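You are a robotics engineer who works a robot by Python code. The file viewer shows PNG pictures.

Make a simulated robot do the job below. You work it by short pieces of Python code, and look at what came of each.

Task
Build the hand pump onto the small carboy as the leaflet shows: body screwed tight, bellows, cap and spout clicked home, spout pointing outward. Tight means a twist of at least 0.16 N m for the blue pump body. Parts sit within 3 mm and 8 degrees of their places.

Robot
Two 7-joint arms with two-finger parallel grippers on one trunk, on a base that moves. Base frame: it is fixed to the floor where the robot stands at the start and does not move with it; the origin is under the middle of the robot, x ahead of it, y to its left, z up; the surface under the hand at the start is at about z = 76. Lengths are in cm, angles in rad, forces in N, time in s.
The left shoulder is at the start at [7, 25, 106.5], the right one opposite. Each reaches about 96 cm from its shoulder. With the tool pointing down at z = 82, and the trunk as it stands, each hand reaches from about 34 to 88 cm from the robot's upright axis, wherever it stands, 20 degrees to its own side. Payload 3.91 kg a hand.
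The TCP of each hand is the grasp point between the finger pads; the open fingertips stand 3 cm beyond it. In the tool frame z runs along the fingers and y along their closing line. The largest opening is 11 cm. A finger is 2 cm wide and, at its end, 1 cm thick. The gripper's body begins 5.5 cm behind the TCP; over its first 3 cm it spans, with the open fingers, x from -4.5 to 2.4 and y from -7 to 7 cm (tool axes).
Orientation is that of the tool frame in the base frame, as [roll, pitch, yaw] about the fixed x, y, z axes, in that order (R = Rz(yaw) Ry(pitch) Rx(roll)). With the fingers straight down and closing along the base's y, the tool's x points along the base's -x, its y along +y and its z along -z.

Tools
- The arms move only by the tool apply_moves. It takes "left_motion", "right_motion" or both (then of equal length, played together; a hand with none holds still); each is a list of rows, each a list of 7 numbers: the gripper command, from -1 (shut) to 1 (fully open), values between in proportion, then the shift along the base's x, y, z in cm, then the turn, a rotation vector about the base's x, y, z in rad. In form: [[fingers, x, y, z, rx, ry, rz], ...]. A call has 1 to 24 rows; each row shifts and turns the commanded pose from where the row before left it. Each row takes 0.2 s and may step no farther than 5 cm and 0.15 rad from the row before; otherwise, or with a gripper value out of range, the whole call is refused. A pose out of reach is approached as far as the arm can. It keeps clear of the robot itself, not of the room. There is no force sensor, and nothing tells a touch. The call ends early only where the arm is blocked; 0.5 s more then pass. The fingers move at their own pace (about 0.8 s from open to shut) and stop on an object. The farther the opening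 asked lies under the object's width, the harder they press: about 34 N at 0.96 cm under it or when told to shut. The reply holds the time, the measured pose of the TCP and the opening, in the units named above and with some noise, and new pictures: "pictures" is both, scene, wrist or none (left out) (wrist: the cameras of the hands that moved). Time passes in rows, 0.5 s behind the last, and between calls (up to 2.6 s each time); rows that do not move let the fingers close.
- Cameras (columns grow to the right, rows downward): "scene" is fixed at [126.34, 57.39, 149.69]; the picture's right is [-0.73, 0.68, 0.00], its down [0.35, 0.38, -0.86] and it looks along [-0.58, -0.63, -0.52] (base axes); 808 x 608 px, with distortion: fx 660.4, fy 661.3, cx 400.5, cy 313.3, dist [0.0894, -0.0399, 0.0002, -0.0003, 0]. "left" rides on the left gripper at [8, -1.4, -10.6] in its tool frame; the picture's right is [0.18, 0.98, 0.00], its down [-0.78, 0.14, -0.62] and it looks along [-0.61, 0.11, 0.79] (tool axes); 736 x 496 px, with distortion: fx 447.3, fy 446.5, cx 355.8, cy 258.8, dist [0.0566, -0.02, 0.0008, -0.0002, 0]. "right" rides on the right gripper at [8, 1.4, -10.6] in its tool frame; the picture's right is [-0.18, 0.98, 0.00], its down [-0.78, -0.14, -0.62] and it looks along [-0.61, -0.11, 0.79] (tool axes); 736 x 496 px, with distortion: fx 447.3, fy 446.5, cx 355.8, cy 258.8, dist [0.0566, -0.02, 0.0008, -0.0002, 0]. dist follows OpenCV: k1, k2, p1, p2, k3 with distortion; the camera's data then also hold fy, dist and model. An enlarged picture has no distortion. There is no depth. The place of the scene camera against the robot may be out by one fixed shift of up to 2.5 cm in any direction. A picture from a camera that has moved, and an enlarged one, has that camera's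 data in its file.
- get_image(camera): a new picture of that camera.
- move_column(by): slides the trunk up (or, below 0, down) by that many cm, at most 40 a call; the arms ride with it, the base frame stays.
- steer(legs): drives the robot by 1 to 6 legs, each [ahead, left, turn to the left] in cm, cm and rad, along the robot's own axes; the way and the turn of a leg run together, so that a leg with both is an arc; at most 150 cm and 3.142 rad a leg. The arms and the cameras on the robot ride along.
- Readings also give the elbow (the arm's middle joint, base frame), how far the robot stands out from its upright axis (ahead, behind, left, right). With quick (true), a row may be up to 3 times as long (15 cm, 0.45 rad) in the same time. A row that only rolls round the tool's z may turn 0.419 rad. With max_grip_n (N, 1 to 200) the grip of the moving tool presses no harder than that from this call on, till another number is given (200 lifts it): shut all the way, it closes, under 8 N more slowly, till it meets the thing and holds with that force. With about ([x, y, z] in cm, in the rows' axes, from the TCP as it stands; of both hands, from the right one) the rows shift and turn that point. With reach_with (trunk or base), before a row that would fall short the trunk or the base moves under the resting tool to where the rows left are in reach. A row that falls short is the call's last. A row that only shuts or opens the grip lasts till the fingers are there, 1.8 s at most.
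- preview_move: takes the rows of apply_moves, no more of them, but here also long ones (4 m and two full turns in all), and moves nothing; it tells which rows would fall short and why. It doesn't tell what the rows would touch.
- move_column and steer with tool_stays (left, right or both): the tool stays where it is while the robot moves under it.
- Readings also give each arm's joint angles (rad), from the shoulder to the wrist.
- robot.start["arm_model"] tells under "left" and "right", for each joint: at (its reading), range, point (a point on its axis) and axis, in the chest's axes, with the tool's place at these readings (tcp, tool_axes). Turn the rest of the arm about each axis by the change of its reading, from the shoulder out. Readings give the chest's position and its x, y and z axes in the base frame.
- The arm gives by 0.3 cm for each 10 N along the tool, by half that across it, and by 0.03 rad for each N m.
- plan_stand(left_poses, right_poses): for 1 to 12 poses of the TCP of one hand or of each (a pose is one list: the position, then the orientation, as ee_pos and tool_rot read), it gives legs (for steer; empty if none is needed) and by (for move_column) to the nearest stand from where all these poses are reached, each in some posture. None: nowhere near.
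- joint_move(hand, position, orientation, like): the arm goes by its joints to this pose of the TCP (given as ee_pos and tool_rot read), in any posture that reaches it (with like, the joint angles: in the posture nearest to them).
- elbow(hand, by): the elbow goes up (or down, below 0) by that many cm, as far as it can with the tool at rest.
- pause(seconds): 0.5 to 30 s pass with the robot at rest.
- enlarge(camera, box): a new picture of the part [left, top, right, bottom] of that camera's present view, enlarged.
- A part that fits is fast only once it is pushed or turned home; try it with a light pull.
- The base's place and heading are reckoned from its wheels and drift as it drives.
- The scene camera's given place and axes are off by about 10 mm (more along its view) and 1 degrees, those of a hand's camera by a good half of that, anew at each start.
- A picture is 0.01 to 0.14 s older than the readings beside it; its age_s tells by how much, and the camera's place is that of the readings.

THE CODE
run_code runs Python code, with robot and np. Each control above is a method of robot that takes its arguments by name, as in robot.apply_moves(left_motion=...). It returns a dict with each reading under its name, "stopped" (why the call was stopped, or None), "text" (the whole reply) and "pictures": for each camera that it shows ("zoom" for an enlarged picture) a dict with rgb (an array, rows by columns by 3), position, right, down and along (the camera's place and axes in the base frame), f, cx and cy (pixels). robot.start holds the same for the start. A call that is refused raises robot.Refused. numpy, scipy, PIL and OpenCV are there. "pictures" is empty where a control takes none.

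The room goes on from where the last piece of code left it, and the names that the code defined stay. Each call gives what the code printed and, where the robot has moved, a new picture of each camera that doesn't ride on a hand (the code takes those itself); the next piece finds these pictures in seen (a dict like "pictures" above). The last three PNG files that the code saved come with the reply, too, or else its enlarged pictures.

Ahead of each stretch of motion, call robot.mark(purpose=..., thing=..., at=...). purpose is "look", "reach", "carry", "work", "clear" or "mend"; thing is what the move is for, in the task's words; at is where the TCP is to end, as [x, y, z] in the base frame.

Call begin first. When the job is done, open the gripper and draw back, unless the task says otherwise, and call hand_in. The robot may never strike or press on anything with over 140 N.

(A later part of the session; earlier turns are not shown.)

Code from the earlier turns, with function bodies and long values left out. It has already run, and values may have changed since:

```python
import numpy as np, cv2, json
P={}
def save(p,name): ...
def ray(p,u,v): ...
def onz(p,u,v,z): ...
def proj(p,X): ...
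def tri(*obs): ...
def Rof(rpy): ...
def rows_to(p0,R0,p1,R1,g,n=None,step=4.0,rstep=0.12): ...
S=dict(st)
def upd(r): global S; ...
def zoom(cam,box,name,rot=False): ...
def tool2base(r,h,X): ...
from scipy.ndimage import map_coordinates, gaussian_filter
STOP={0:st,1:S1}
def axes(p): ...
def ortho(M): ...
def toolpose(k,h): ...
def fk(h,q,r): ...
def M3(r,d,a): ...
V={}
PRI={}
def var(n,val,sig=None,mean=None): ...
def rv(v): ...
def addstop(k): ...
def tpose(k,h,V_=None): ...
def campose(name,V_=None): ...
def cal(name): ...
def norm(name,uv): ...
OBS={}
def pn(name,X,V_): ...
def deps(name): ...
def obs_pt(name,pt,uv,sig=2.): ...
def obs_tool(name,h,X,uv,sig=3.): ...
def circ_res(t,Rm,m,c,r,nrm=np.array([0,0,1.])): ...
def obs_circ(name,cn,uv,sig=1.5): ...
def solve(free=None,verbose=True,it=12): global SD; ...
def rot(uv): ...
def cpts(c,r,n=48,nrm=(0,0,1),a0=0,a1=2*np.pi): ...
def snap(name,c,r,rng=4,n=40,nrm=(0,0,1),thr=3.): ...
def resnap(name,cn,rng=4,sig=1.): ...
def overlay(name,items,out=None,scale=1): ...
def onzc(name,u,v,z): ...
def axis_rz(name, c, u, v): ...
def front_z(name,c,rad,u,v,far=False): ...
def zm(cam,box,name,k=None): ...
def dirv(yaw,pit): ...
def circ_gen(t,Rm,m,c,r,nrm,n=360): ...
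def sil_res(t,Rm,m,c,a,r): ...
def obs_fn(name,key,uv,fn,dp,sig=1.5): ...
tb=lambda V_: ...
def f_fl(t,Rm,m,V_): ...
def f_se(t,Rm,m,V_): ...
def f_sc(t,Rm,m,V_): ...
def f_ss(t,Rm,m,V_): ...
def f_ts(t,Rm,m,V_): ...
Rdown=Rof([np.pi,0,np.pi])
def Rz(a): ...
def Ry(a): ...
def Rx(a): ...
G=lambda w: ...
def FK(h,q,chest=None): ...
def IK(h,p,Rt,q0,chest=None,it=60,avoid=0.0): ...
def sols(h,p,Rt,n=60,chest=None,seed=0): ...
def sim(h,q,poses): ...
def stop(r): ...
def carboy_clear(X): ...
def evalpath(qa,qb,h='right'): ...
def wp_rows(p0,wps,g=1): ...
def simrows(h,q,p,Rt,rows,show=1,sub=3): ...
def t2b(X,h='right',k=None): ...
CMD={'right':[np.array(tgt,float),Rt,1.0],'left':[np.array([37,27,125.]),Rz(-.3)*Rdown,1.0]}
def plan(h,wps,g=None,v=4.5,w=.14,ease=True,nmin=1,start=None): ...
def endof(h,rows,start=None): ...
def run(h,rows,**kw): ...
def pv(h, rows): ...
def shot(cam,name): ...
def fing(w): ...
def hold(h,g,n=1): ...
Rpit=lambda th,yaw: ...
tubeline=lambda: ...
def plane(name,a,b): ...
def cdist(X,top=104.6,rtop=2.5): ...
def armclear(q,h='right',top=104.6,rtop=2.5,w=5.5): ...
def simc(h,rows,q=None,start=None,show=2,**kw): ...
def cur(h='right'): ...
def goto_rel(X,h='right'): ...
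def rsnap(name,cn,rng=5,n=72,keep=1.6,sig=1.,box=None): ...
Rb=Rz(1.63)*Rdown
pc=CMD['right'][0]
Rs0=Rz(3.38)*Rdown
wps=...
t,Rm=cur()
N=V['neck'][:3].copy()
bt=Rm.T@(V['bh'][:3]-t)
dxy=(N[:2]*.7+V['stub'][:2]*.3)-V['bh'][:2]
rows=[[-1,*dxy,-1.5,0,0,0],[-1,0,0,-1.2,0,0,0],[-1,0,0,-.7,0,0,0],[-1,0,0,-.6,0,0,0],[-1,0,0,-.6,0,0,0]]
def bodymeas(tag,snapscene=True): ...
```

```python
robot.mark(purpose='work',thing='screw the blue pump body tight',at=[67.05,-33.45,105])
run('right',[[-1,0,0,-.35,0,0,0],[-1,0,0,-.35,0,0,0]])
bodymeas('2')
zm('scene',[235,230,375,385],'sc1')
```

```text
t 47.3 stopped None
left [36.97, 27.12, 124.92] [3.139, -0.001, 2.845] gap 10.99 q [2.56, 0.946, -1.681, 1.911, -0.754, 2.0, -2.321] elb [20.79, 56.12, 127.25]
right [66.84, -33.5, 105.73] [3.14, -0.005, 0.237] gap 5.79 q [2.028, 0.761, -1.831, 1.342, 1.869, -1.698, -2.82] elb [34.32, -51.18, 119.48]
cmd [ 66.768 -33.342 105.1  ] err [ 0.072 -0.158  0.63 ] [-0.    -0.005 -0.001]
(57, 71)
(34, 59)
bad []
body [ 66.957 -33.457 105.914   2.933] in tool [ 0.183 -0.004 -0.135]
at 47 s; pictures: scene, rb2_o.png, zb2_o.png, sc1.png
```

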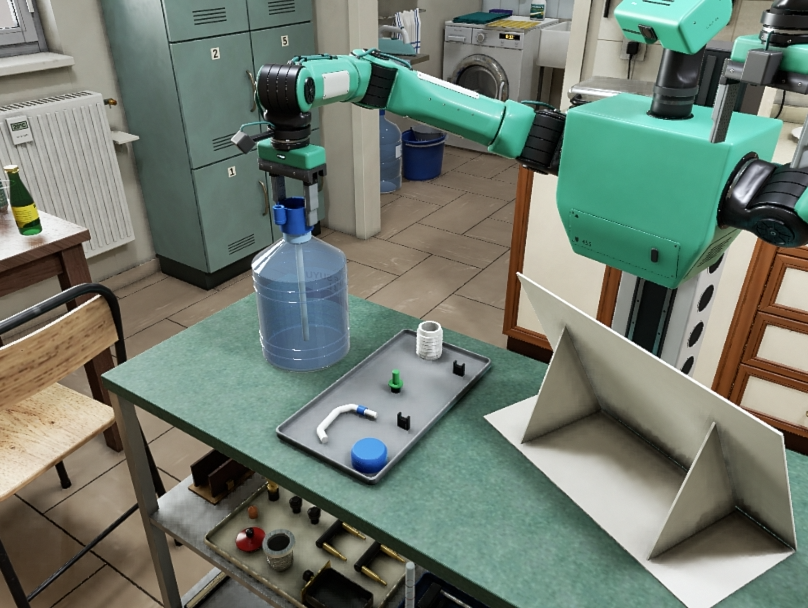

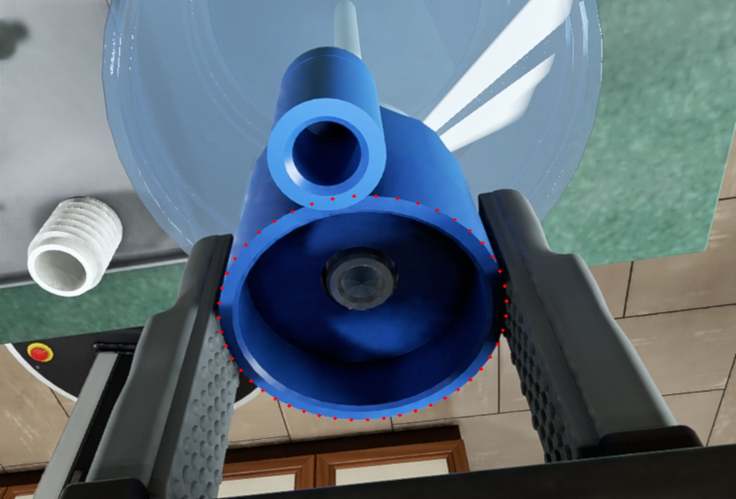

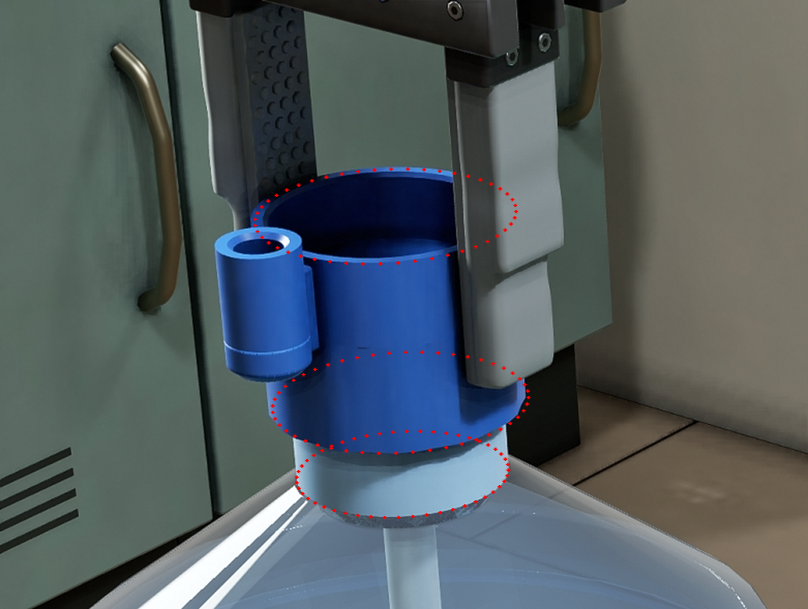

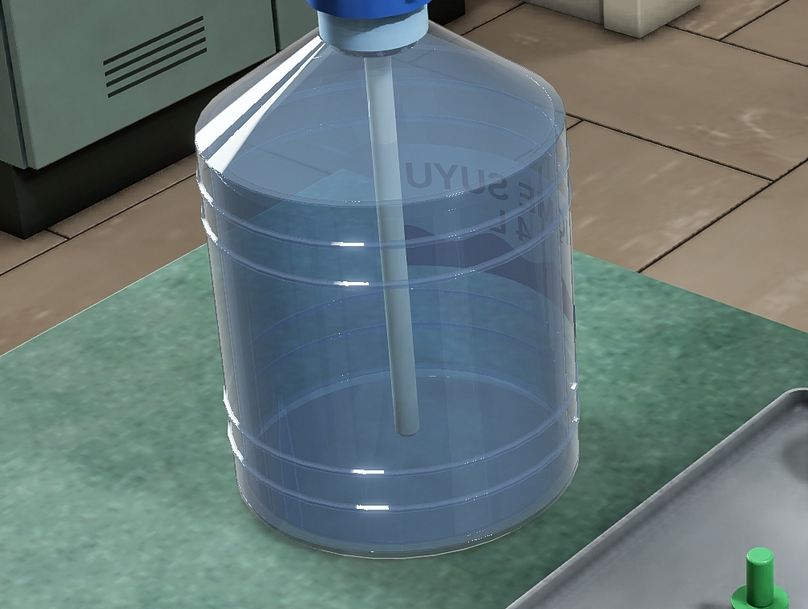

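```python
btx=np.array([0.17,0,0])
def screw(ang,dz,n):
    p,Rc,g_=CMD['right'];Cc=p+Rc.apply(btx);rows=[];prev=p
    for i in range(1,n+1):
        Rn=Rz(-ang*i/n)*Rc;pn_=Cc-Rn.apply(btx)+[0,0,dz*i/n];rows.append([-1,*map(float,pn_-prev),0,0,-ang/n]);prev=pn_
    return rows
def label(tag):
    zm('scene',[235,230,375,385],'sc'+tag)
    a_=cv2.cvtColor(P['sc1']['rgb'],cv2.COLOR_RGB2GRAY).astype(np.float32);b_=cv2.cvtColor(P['sc'+tag]['rgb'],cv2.COLOR_RGB2GRAY).astype(np.float32)
    hp=lambda im:im-gaussian_filter(im,6)
    m=cv2.matchTemplate(hp(b_)[140:230,330:570],hp(a_)[160:200,410:510],cv2.TM_CCOEFF_NORMED);_,mx,_,loc=cv2.minMaxLoc(m)
    print('label shift px',loc[0]+330-410,loc[1]+140-160,round(mx,2),'(about 3 px per degree)')
try: run('right',screw(1.6,0.0,6))
except robot.Refused as ex:
    print(ex);run('right',screw(1.6,0.0,11))
label('2');bodymeas('3')
```

```text
t 48.9 stopped None
left [37.02, 27.13, 124.9] [3.139, -0.001, 2.845] gap 10.99 q [2.562, 0.944, -1.681, 1.908, -0.752, 2.002, -2.321] elb [20.64, 56.18, 127.3]
right [67.05, -33.23, 105.59] [-3.138, 0.0, -1.361] gap 5.79 q [2.107, 0.738, -1.972, 1.342, 1.951, -1.63, -1.243] elb [34.0, -50.44, 121.6]
cmd [ 66.898 -33.136 105.1  ] err [ 0.152 -0.094  0.49 ] [ 0.001 -0.004  0.001]
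label shift px 0 0 0.99 (about 3 px per degree)
(41, 70)
(19, 32)
bad []
body [ 67.105 -33.346 105.682   2.945] in tool [ 0.178 -0.012 -0.235]
at 49 s; pictures: scene, zb3.png, rb3_o.png, zb3_o.png
```

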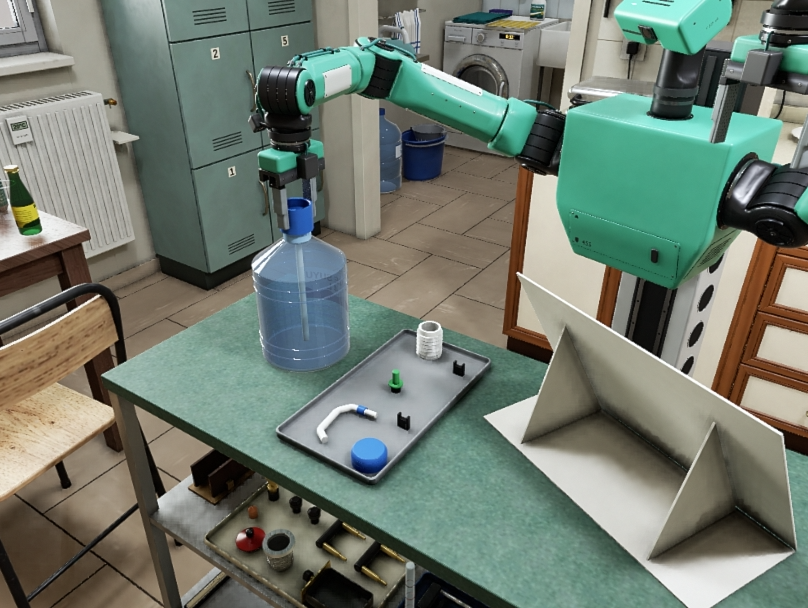

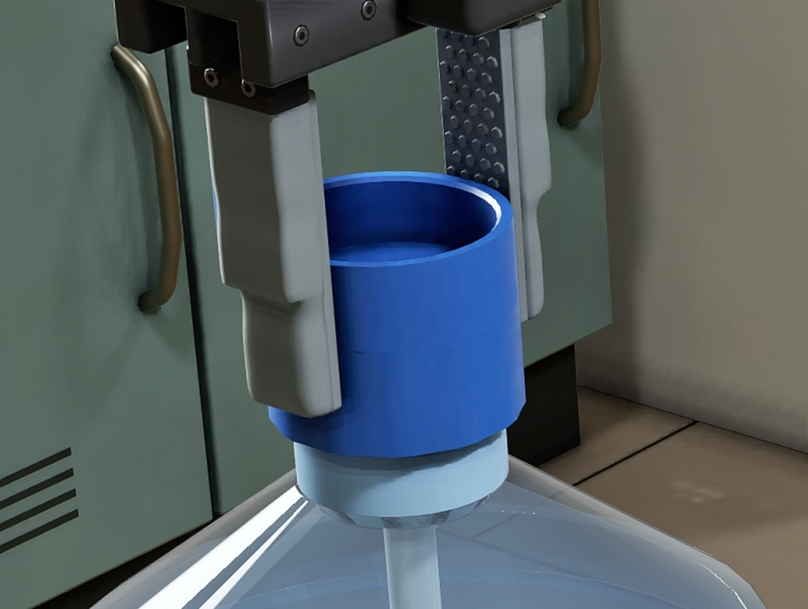

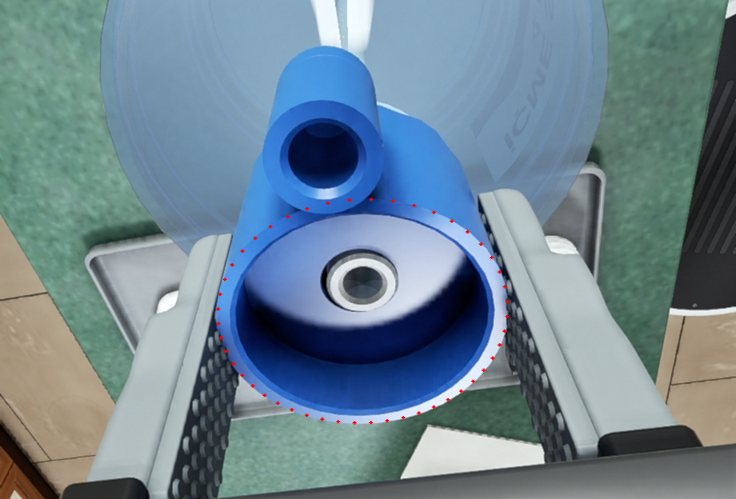

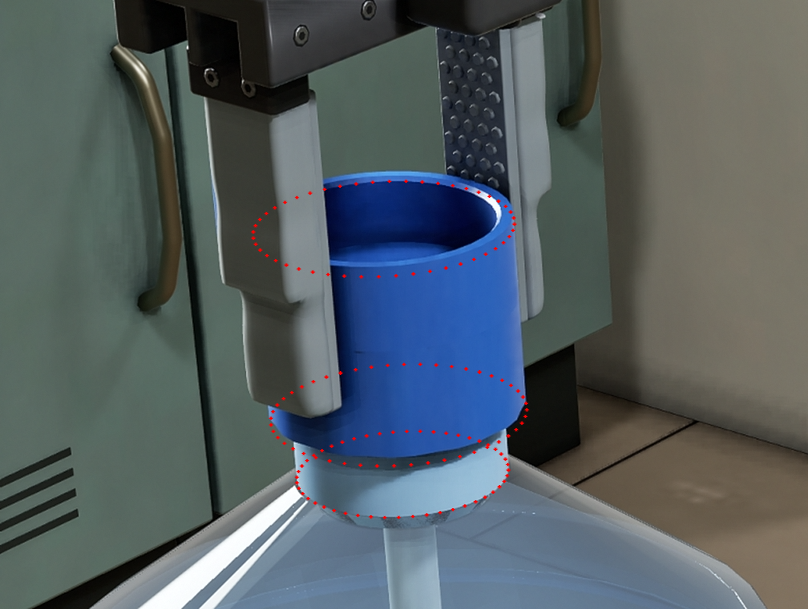

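```python
for k_ in [k_ for k_ in OBS if isinstance(k_,tuple) and k_[1] in('bh1','bh2','bh3')]: del OBS[k_]
def gm(im):
    im=gaussian_filter(im.astype(np.float32),(1.2,1.2,0));gy,gx=np.gradient(im,axis=(0,1));return np.sqrt(np.sqrt((gx**2+gy**2).sum(2))).astype(np.float32)
def slip(tag):
    zm('right',[200,30,570,400],'rb'+tag);zm('scene',[250,175,345,255],'zb'+tag)
    m=cv2.matchTemplate(gm(P['rb'+tag]['rgb'])[60:280,130:520],gm(P['rb3']['rgb'])[100:215,262:388],cv2.TM_CCOEFF_NORMED);_,mx,_,loc=cv2.minMaxLoc(m)
    dx,dy=loc[0]+130-262,loc[1]+60-100
    col=P['zb'+tag]['rgb'][430:500,385:415].astype(float).mean(1);e_=np.argmax(np.diff(gaussian_filter(col[:,1]+col[:,0],1)))
    print('socket shift px',dx,dy,round(mx,2),'(about 4 px per degree); lower edge row',430+e_);return dx
def label(tag):
    zm('scene',[235,230,375,385],'sc'+tag)
    a_=cv2.cvtColor(P['sc1']['rgb'],cv2.COLOR_RGB2GRAY).astype(np.float32);b_=cv2.cvtColor(P['sc'+tag]['rgb'],cv2.COLOR_RGB2GRAY).astype(np.float32)
    hp=lambda im:im-gaussian_filter(im,6)
    m=cv2.matchTemplate(hp(b_)[140:230,330:570],hp(a_)[160:200,410:510],cv2.TM_CCOEFF_NORMED);_,mx,_,loc=cv2.minMaxLoc(m)
    print('label shift px',loc[0]+330-410,loc[1]+140-160,round(mx,2));return loc[0]+330-410,mx
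turned=1.6
run('right',screw(2.3,0.0,8));turned+=2.3
lx,lm=label('4');sx=slip('4')
```

```text
t 50.9 stopped None
left [37.16, 27.17, 124.78] [3.139, -0.001, 2.845] gap 10.99 q [2.562, 0.944, -1.681, 1.906, -0.752, 2.004, -2.321] elb [20.64, 56.18, 127.3]
right [67.31, -33.54, 105.38] [3.14, 0.003, 2.623] gap 5.78 q [2.201, 0.698, -2.149, 1.333, 2.053, -1.552, 1.011] elb [33.27, -49.45, 124.4]
cmd [ 67.081 -33.386 105.1  ] err [ 0.229 -0.154  0.28 ] [-0.    -0.003  0.001]
label shift px 0 0 0.99
socket shift px 1 2 0.7 (about 4 px per degree); lower edge row 481
at 51 s; pictures: scene, sc4.png, rb4.png, zb4.png
```

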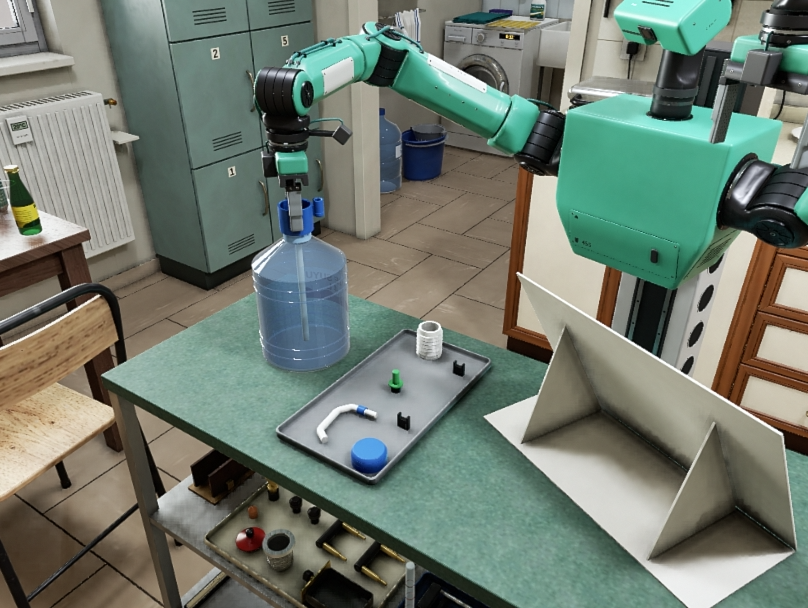

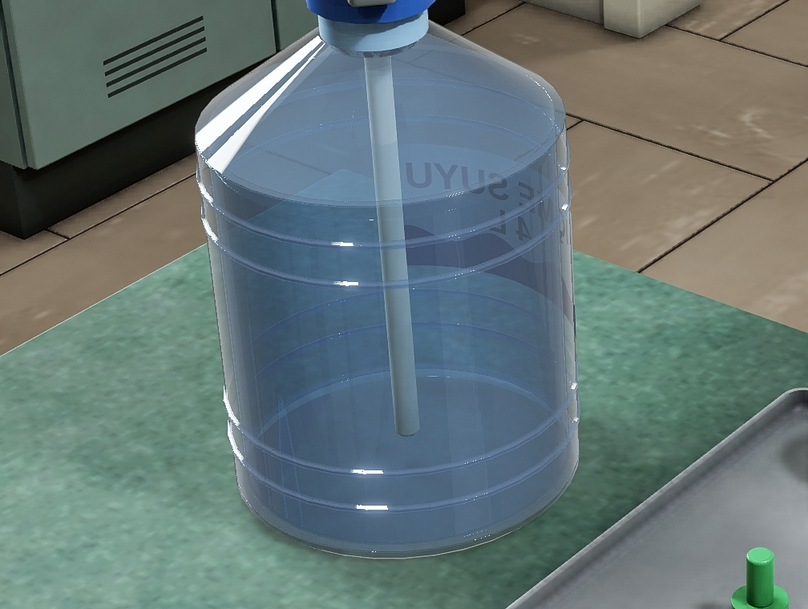

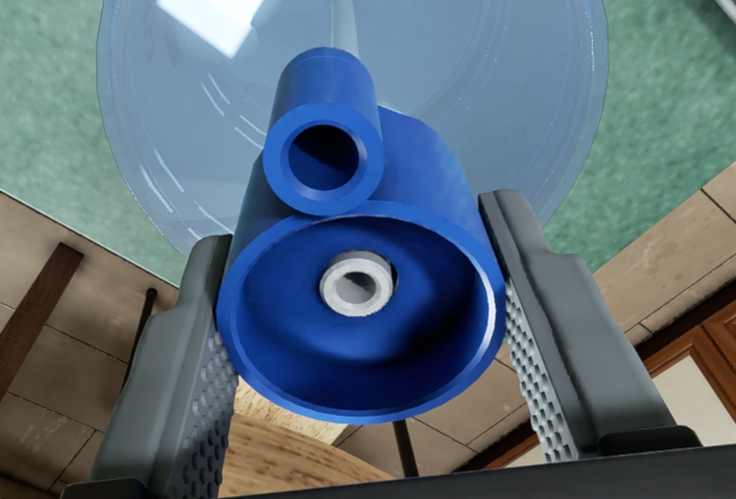

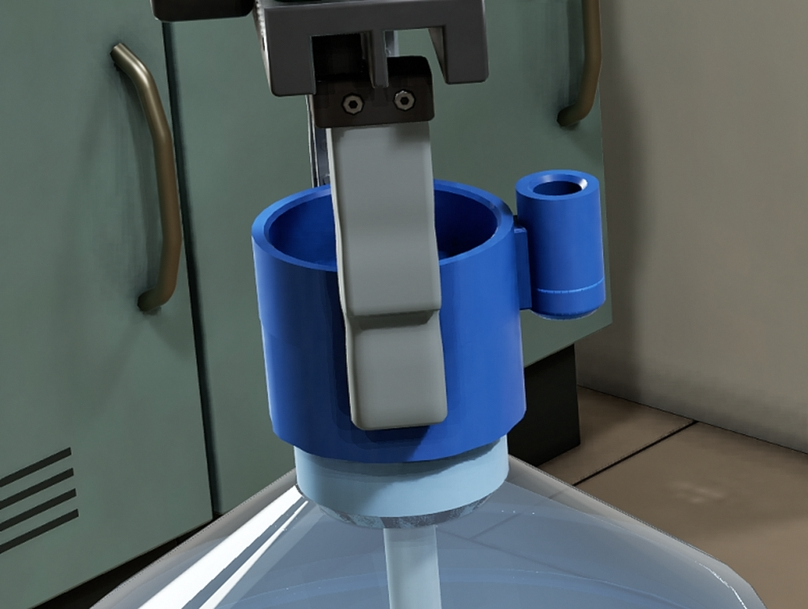

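```python
for i in range(4):
    run('right',screw(.46,-.03,2));turned+=.46
    tag=f'5{i}';lx,lm=label(tag);sx=slip(tag);print('turned',turned)
    if abs(lx)>5 or lm<.7 or abs(sx)>10: break
```

```text
t 51.8 stopped None
left [37.16, 27.12, 124.77] [3.139, -0.001, 2.845] gap 10.99 q [2.56, 0.946, -1.681, 1.909, -0.752, 2.002, -2.321] elb [21.02, 56.3, 127.27]
right [67.28, -33.5, 105.37] [3.14, 0.002, 2.16] gap 5.79 q [2.194, 0.703, -2.136, 1.337, 2.046, -1.555, 1.478] elb [33.07, -49.57, 124.22]
cmd [ 67.028 -33.443 105.07 ] err [ 0.252 -0.057  0.3  ] [-0.001 -0.002 -0.002]
label shift px 0 0 0.99
socket shift px 1 2 0.69 (about 4 px per degree); lower edge row 482
turned 4.36
t 52.5 stopped None
left [36.87, 27.01, 124.92] [3.139, -0.001, 2.845] gap 10.99 q [2.562, 0.944, -1.681, 1.906, -0.752, 2.002, -2.321] elb [21.0, 55.93, 127.43]
right [66.98, -33.59, 105.34] [3.14, 0.002, 1.7] gap 5.79 q [2.194, 0.703, -2.136, 1.337, 2.044, -1.557, 1.939] elb [33.29, -49.5, 124.07]
cmd [ 66.956 -33.471 105.04 ] err [ 0.024 -0.119  0.3  ] [-0.002 -0.002 -0.002]
label shift px 0 0 0.99
socket shift px 1 2 0.67 (about 4 px per degree); lower edge row 483
turned 4.82
t 53.3 stopped None
left [36.9, 27.01, 124.9] [3.139, -0.001, 2.845] gap 10.99 q [2.562, 0.944, -1.681, 1.908, -0.752, 2.002, -2.321] elb [21.0, 55.93, 127.43]
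right [67.02, -33.56, 105.22] [3.138, 0.002, 1.239] gap 5.79 q [2.211, 0.698, -2.164, 1.344, 2.059, -1.543, 2.398] elb [33.09, -49.37, 124.5]
cmd [ 66.879 -33.463 105.01 ] err [ 0.141 -0.097  0.21 ] [-0.003 -0.003 -0.003]
label shift px 0 0 0.98
socket shift px 1 3 0.72 (about 4 px per degree); lower edge row 479
turned 5.28
t 54.2 stopped None
left [37.06, 27.03, 124.9] [3.139, -0.001, 2.845] gap 10.99 q [2.562, 0.944, -1.681, 1.908, -0.752, 2.002, -2.321] elb [20.88, 56.47, 127.13]
right [66.88, -33.54, 105.24] [3.137, 0.0, 0.777] gap 5.78 q [2.246, 0.684, -2.229, 1.349, 2.101, -1.51, 2.843] elb [32.79, -49.07, 125.54]
cmd [ 66.813 -33.422 104.98 ] err [ 0.067 -0.118  0.26 ] [-0.003 -0.003 -0.005]
label shift px 0 0 0.98
socket shift px 1 2 0.71 (about 4 px per degree); lower edge row 486
turned 5.74
at 54 s; pictures: scene, sc53.png, rb53.png, zb53.png
```

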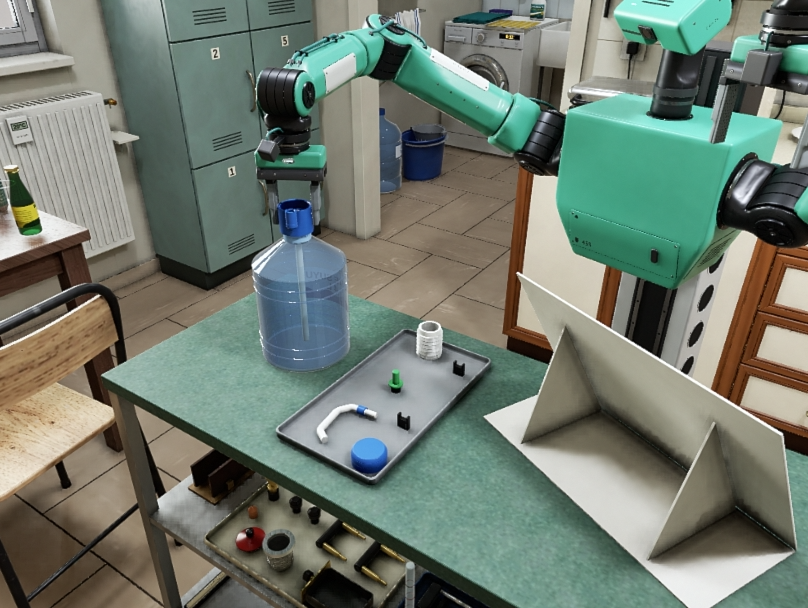

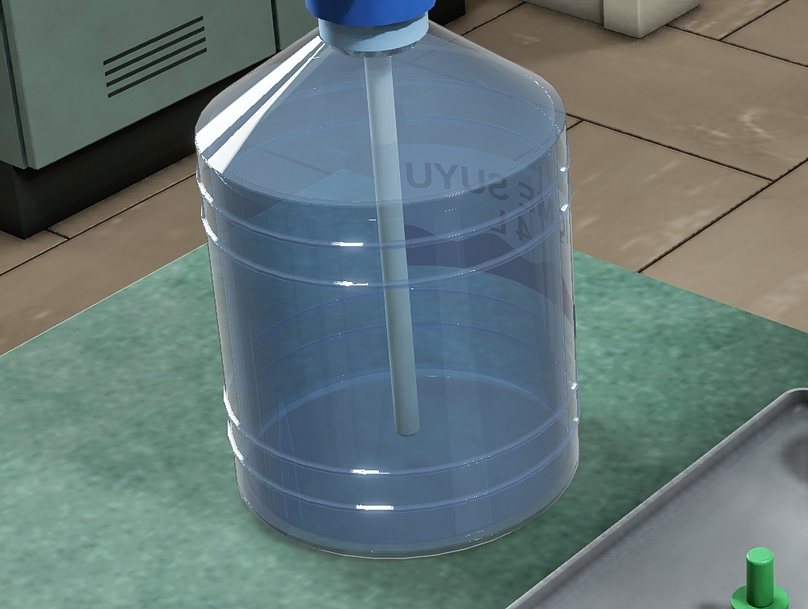

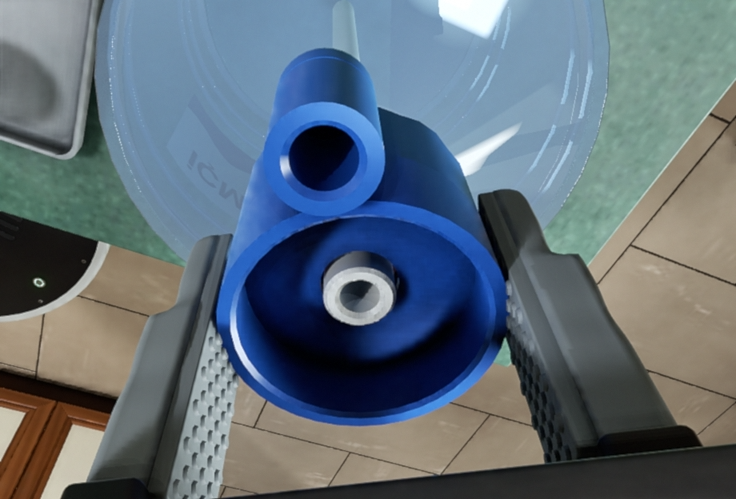

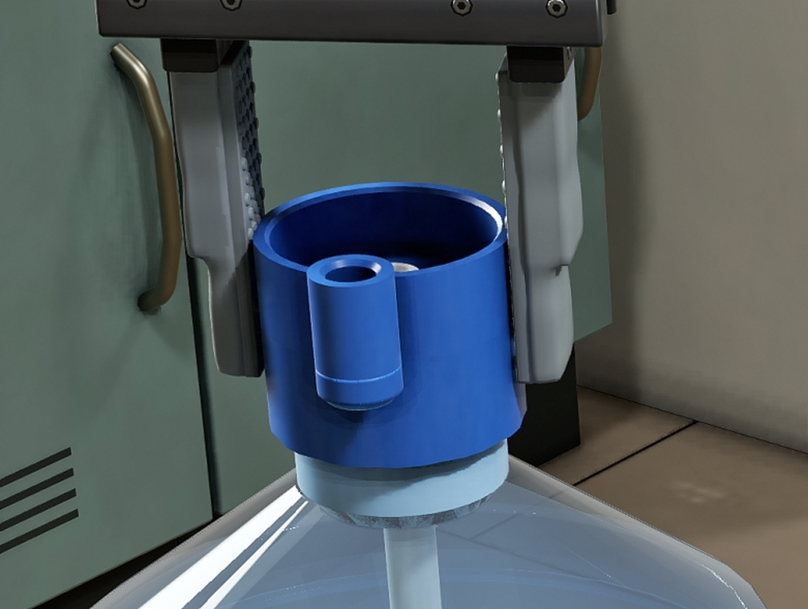

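```python
p,Rc,_=CMD['right'];tgt=np.array([66.97,-33.35,105.3]);dl=tgt-p
n=15;beta=5.76
rows=[[1,0,0,0,0,0,0]]+[[1,*map(float,dl/3*(i<3)),0,0,beta/n] for i in range(n)]
if pv('right',rows):
    run('right',rows)
    zm('right',[200,30,570,400],'rb6');zm('scene',[250,175,345,255],'zb6')
    var('b6',[N[0],N[1],105.55,2.94]);PRI['b6']=(V['b6'].copy(),np.array([.3,.3,.5,.005]))
    overlay('rb6',[cpts(V['b6'],2.94)]);overlay('zb6',[cpts(V['b6'],2.94),cpts(V['b6'][:3]-[0,0,4.57],2.94)])
```

```text
every row is in reach
t 58.3 stopped None
left [37.05, 27.01, 124.9] [3.139, -0.001, 2.845] gap 10.99 q [2.559, 0.948, -1.682, 1.915, -0.754, 1.998, -2.32] elb [20.83, 56.18, 127.54]
right [67.1, -33.36, 105.25] [3.141, 0.0, 0.263] gap 11.0 q [1.934, 0.77, -1.693, 1.342, 1.794, -1.758, -2.827] elb [35.35, -51.48, 117.05]
cmd [ 66.97 -33.35 105.3 ] err [ 0.13 -0.01 -0.05] [-0.001 -0.     0.005]
at 58 s; pictures: scene, zb6.png, rb6_o.png, zb6_o.png
```

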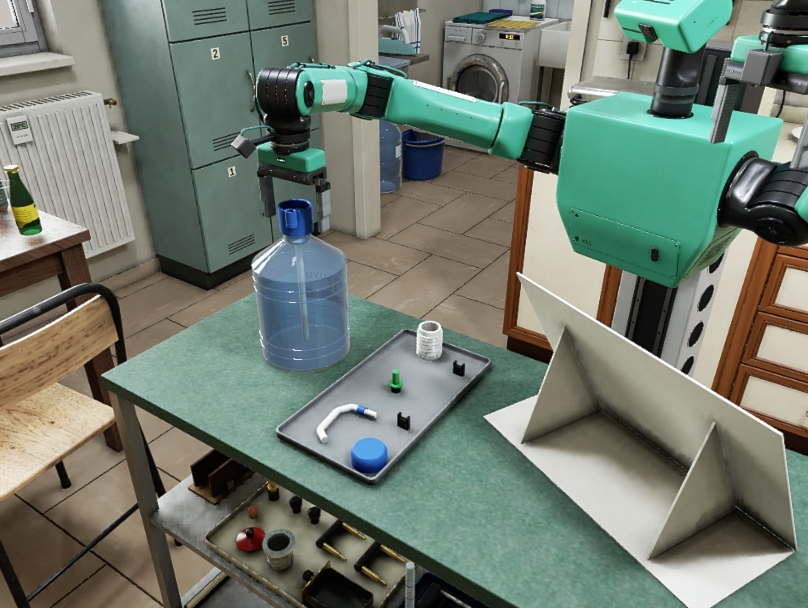

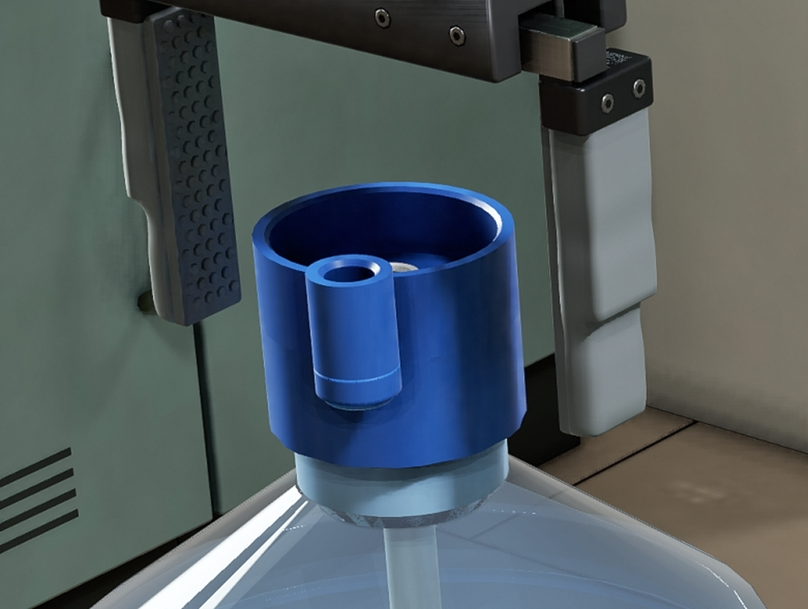

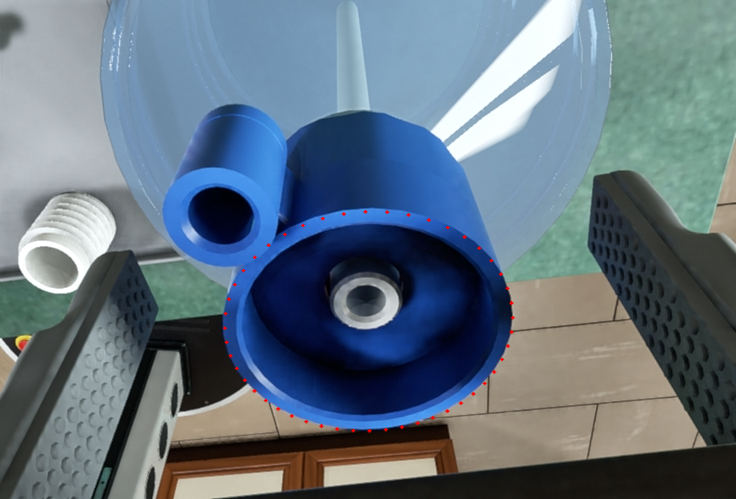

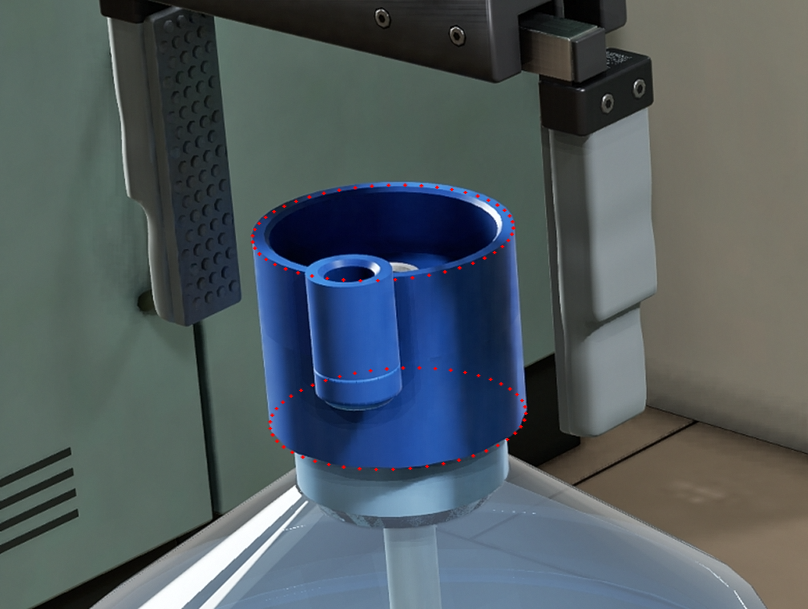

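```python
btx=np.zeros(3)
run('right',[[G(7),-.03,-.06,0,0,0,0],[-1,0,0,0,0,0,0]],max_grip_n=10)
zm('right',[200,30,570,400],'rb7')
def slip(tag):
    zm('right',[200,30,570,400],'rb'+tag);zm('scene',[250,175,345,255],'zb'+tag)
    m=cv2.matchTemplate(gm(P['rb'+tag]['rgb'])[110:380,40:380],gm(P['rb7']['rgb'])[165:270,160:282],cv2.TM_CCOEFF_NORMED);_,mx,_,loc=cv2.minMaxLoc(m)
    dx,dy=loc[0]+40-160,loc[1]+110-165
    print('socket shift px',dx,dy,round(mx,2));return np.hypot(dx,dy),mx
def qrun(h,rows,**kw):
    r=robot.apply_moves(**{h+'_motion':rows},**kw);CMD[h]=endof(h,rows)
    k=max(STOP)+1; STOP[k]=r; addstop(k)
    global S;S=r
    print('t',r['t'],r['stopped'],r[h+'_ee_pos'],'q7',r[h+'_joint angles'][6],'err',np.array(r[h+'_ee_pos'])-CMD[h][0],(Rof(r[h+'_tool_rot'])*CMD[h][1].inv()).as_rotvec());return r
for i in range(11):
    r=qrun('right',screw(.52,-.04,2));turned+=.52
    tag=f'8{i}';lx,lm=label(tag);sx,sm=slip(tag);print('turned',round(turned,2))
    if abs(lx)>5 or lm<.7 or sx>12 or sm<.4 or r['stopped']: break
```

```text
t 62.0 stopped None
left [37.06, 27.03, 124.9] [3.139, -0.001, 2.845] gap 10.99 q [2.559, 0.948, -1.682, 1.915, -0.754, 1.998, -2.32] elb [20.83, 56.18, 127.54]
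right [67.02, -33.36, 105.27] [-3.137, 0.002, 0.256] gap 5.87 q [1.932, 0.773, -1.689, 1.34, 1.794, -1.759, -2.824] elb [35.2, -51.83, 117.07]
cmd [ 66.94 -33.41 105.3 ] err [ 0.08  0.05 -0.03] [ 0.004  0.003 -0.002]
t 62.9 None [67.02, -33.36, 105.24] q7 -2.309 err [ 0.08  0.05 -0.02] [ 0.005 -0.    -0.003]
label shift px 0 0 0.99
socket shift px 0 0 0.8
turned 6.26
t 63.6 None [67.07, -33.34, 105.23] q7 -1.789 err [0.13 0.07 0.01] [ 0.003 -0.001 -0.007]
label shift px 0 0 0.99
socket shift px 0 0 0.72
turned 6.78
t 64.4 None [67.08, -33.33, 105.19] q7 -1.274 err [0.14 0.08 0.01] [ 0.003 -0.002 -0.002]
label shift px 0 0 0.99
socket shift px 0 0 0.75
turned 7.3
t 65.4 None [67.06, -33.45, 105.04] q7 -0.761 err [ 0.12 -0.04 -0.1 ] [ 0.002 -0.004 -0.006]
label shift px 0 0 0.99
socket shift px 0 0 0.72
turned 7.82
t 66.1 None [67.07, -33.45, 105.0] q7 -0.248 err [ 0.13 -0.04 -0.1 ] [ 0.    -0.004 -0.002]
label shift px 0 0 0.99
socket shift px 0 0 0.71
turned 8.34
t 67.1 None [66.99, -33.39, 105.13] q7 0.271 err [0.05 0.02 0.07] [-0.    -0.005 -0.006]
label shift px 0 0 0.98
socket shift px 0 1 0.8
turned 8.86
t 68.0 None [66.98, -33.4, 105.09] q7 0.778 err [0.04 0.01 0.07] [ 0.001 -0.005 -0.006]
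label shift px 0 0 0.98
socket shift px 0 2 0.74
turned 9.38
t 68.7 None [67.01, -33.46, 105.0] q7 1.281 err [ 0.07 -0.05  0.02] [ 0.003 -0.002  0.   ]
label shift px 0 0 0.99
socket shift px 0 1 0.69
turned 9.9
t 69.5 None [67.01, -33.46, 104.97] q7 1.799 err [ 0.07 -0.05  0.03] [-0.001 -0.001 -0.009]
label shift px 0 0 0.98
socket shift px 1 1 0.71
turned 10.42
t 70.3 None [67.04, -33.53, 104.87] q7 2.306 err [ 0.1  -0.12 -0.03] [-0.004 -0.002 -0.004]
label shift px 0 0 0.99
socket shift px 0 2 0.72
turned 10.94
t 71.1 None [67.04, -33.53, 104.83] q7 2.81 err [ 0.1  -0.12 -0.03] [-0.002 -0.003 -0.012]
label shift px 0 0 0.98
socket shift px 1 1 0.77
turned 11.46
at 71 s; pictures: scene, sc810.png, rb810.png, zb810.png
```

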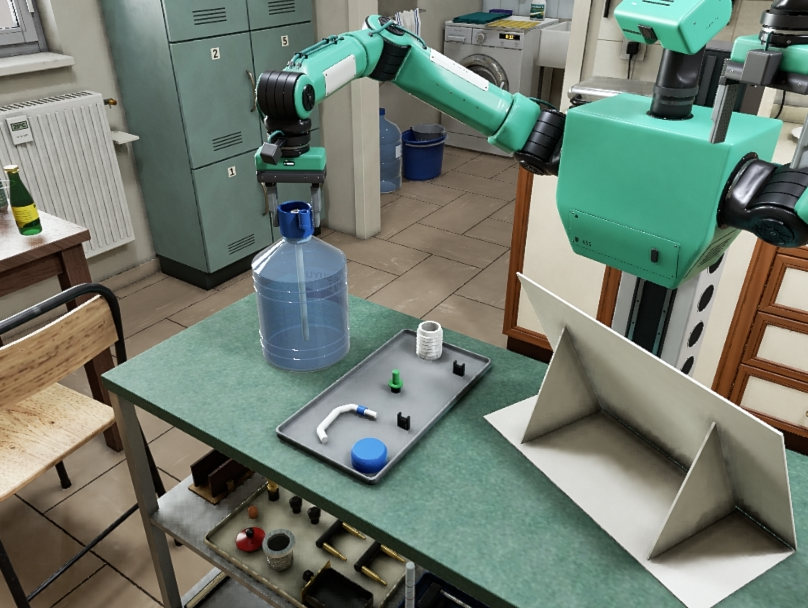

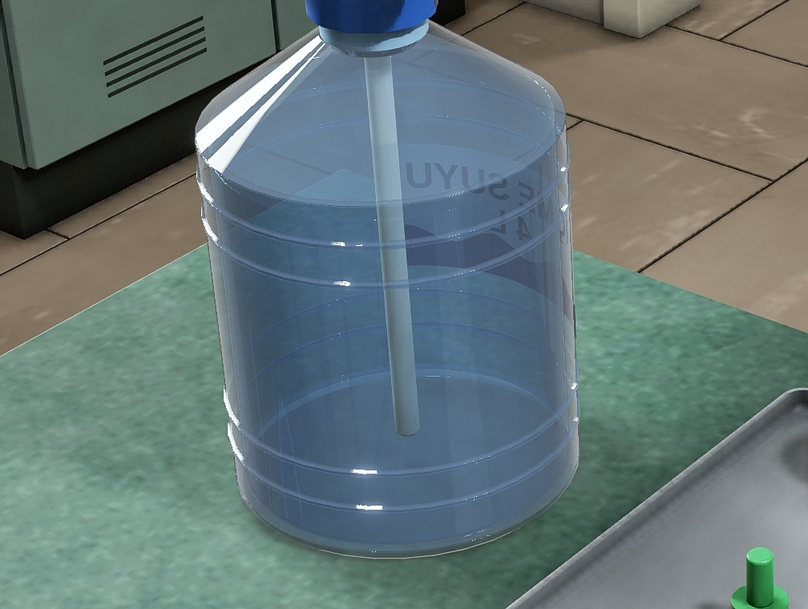

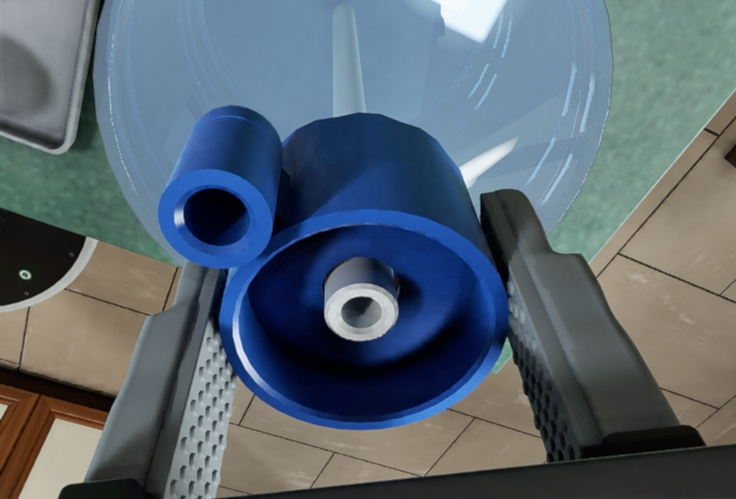

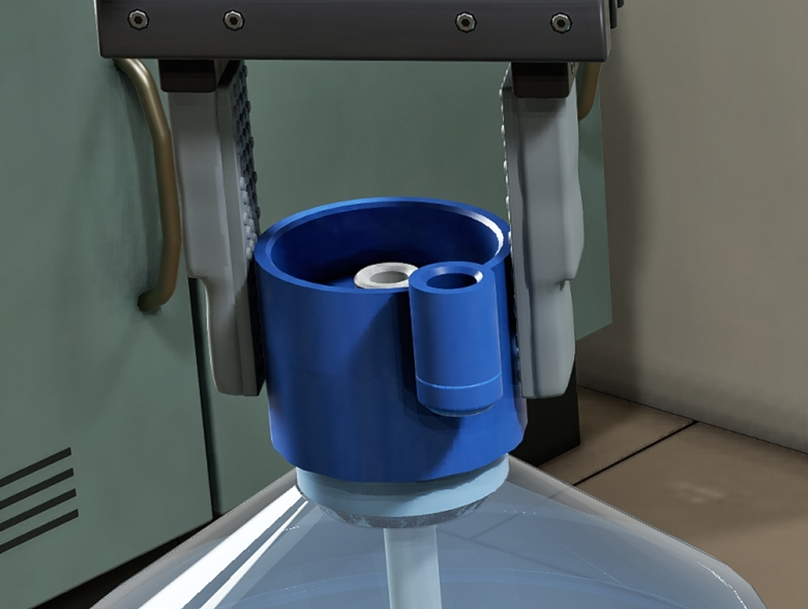

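```python
def sockang(tag,guess,ztop):
    name='zb'+tag;best=[];p_=cal(name);g_=gm(P[name]['rgb'])
    for an in np.radians(np.arange(guess-25,guess+50,.5)):
      for dz in(-.08,-.04,0,.04,.08):
        c_=np.r_[N[:2]+3.99*np.array([np.cos(an),np.sin(an)]),ztop+dz]
        uv=proj(p_,np.vstack([cpts(c_,.95,40),cpts(c_,.62,30)]));best.append((map_coordinates(g_,[uv[:,1],uv[:,0]],order=1).mean(),np.degrees(an),ztop+dz))
    b_=max(best);return np.round(b_,2)
print(sockang('810',78,105.87),sockang('6',45,106.23))
n=10;beta=3.7
rows=[[1,0,0,0,0,0,0]]+[[1,0,0,0,0,0,beta/n] for i in range(n-1)]+[[G(8),0,0,0,0,0,beta/n],[-1,0,0,0,0,0,0]]
if pv('right',rows):
    run('right',rows,max_grip_n=10)
    zm('scene',[250,175,345,255],'zb9');print(sockang('9',78,105.87));zm('right',[200,30,570,400],'rb9')
```

```text
[  4.76  77.5  105.83] [  5.31  44.5  106.19]
every row is in reach
t 77.5 stopped None
left [37.03, 27.15, 124.84] [3.139, -0.001, 2.845] gap 10.99 q [2.562, 0.944, -1.681, 1.906, -0.75, 2.004, -2.321] elb [21.05, 56.11, 127.36]
right [67.05, -33.52, 104.86] [-3.141, 0.001, -1.765] gap 5.79 q [2.028, 0.759, -1.848, 1.344, 1.878, -1.684, -0.822] elb [34.41, -51.4, 119.21]
cmd [ 66.94 -33.41 104.86] err [ 0.11 -0.11  0.  ] [ 0.001 -0.001 -0.003]
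[  4.87  77.   105.83]
at 78 s; pictures: scene, zb9.png, rb9.png
```

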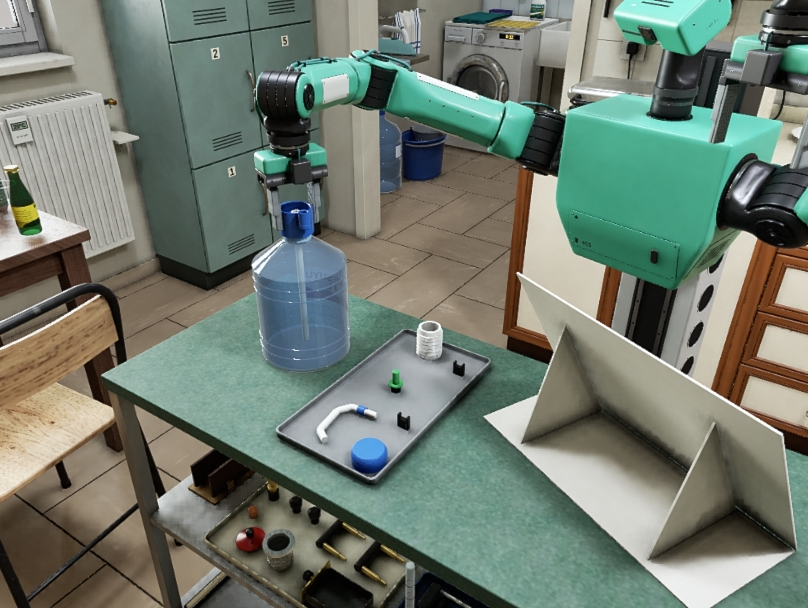

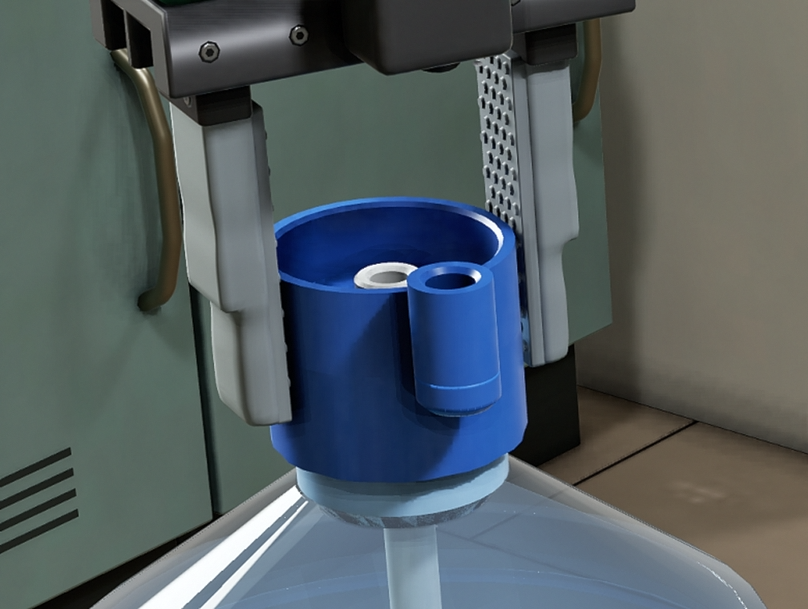

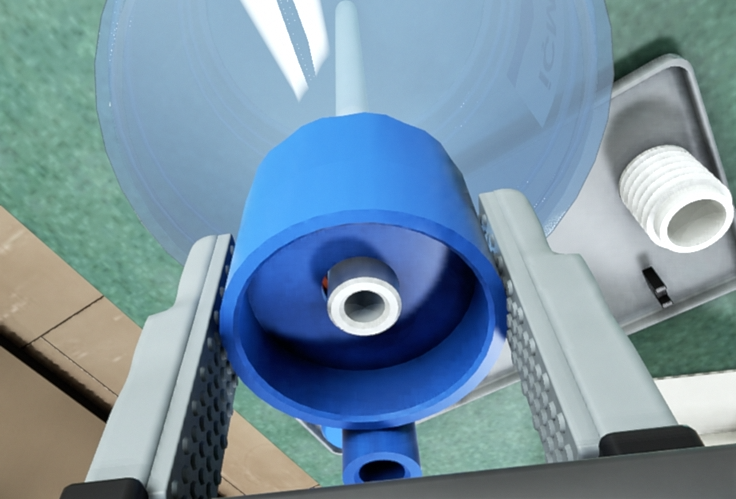

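```python
sa=77.;zs_=105.83
for i in range(10):
    r=qrun('right',screw(.35,-.02,1));turned+=.35
    tag=f'a{i}';lx,lm=label(tag);zm('right',[200,30,570,400],'rb'+tag);zm('scene',[250,175,345,255],'zb'+tag)
    sc,an,zz=sockang(tag,sa-20,zs_-.02);print('socket',an,zz,sc,'step',an-sa,'turned',round(turned,2))
    stp=sa-an;sa=an;zs_=zz
    if abs(lx)>5 or lm<.7 or stp<16 or r['stopped']: break
```

```text
t 78.3 None [67.05, -33.52, 104.84] q7 -0.475 err [ 0.11 -0.11  0.  ] [ 0.001 -0.002 -0.002]
label shift px 0 0 0.98
socket 57.0 105.81 4.74 step -20.0 turned 11.81
t 78.9 None [67.03, -33.36, 104.8] q7 -0.127 err [ 0.09  0.05 -0.02] [ 0.001 -0.003 -0.   ]
label shift px 0 0 0.99
socket 36.5 105.79 5.25 step -20.5 turned 12.16
t 79.7 None [66.91, -33.46, 104.83] q7 0.215 err [-0.03 -0.05  0.03] [-0.    -0.001  0.003]
label shift px 0 0 0.99
socket 20.0 105.77 5.55 step -16.5 turned 12.51
t 80.3 None [66.86, -33.36, 104.8] q7 0.56 err [-0.08  0.05  0.02] [ 0.001 -0.     0.001]
label shift px 2 0 0.79
socket 13.0 105.79 5.35 step -7.0 turned 12.86
at 80 s; pictures: scene, sca3.png, rba3.png, zba3.png
```

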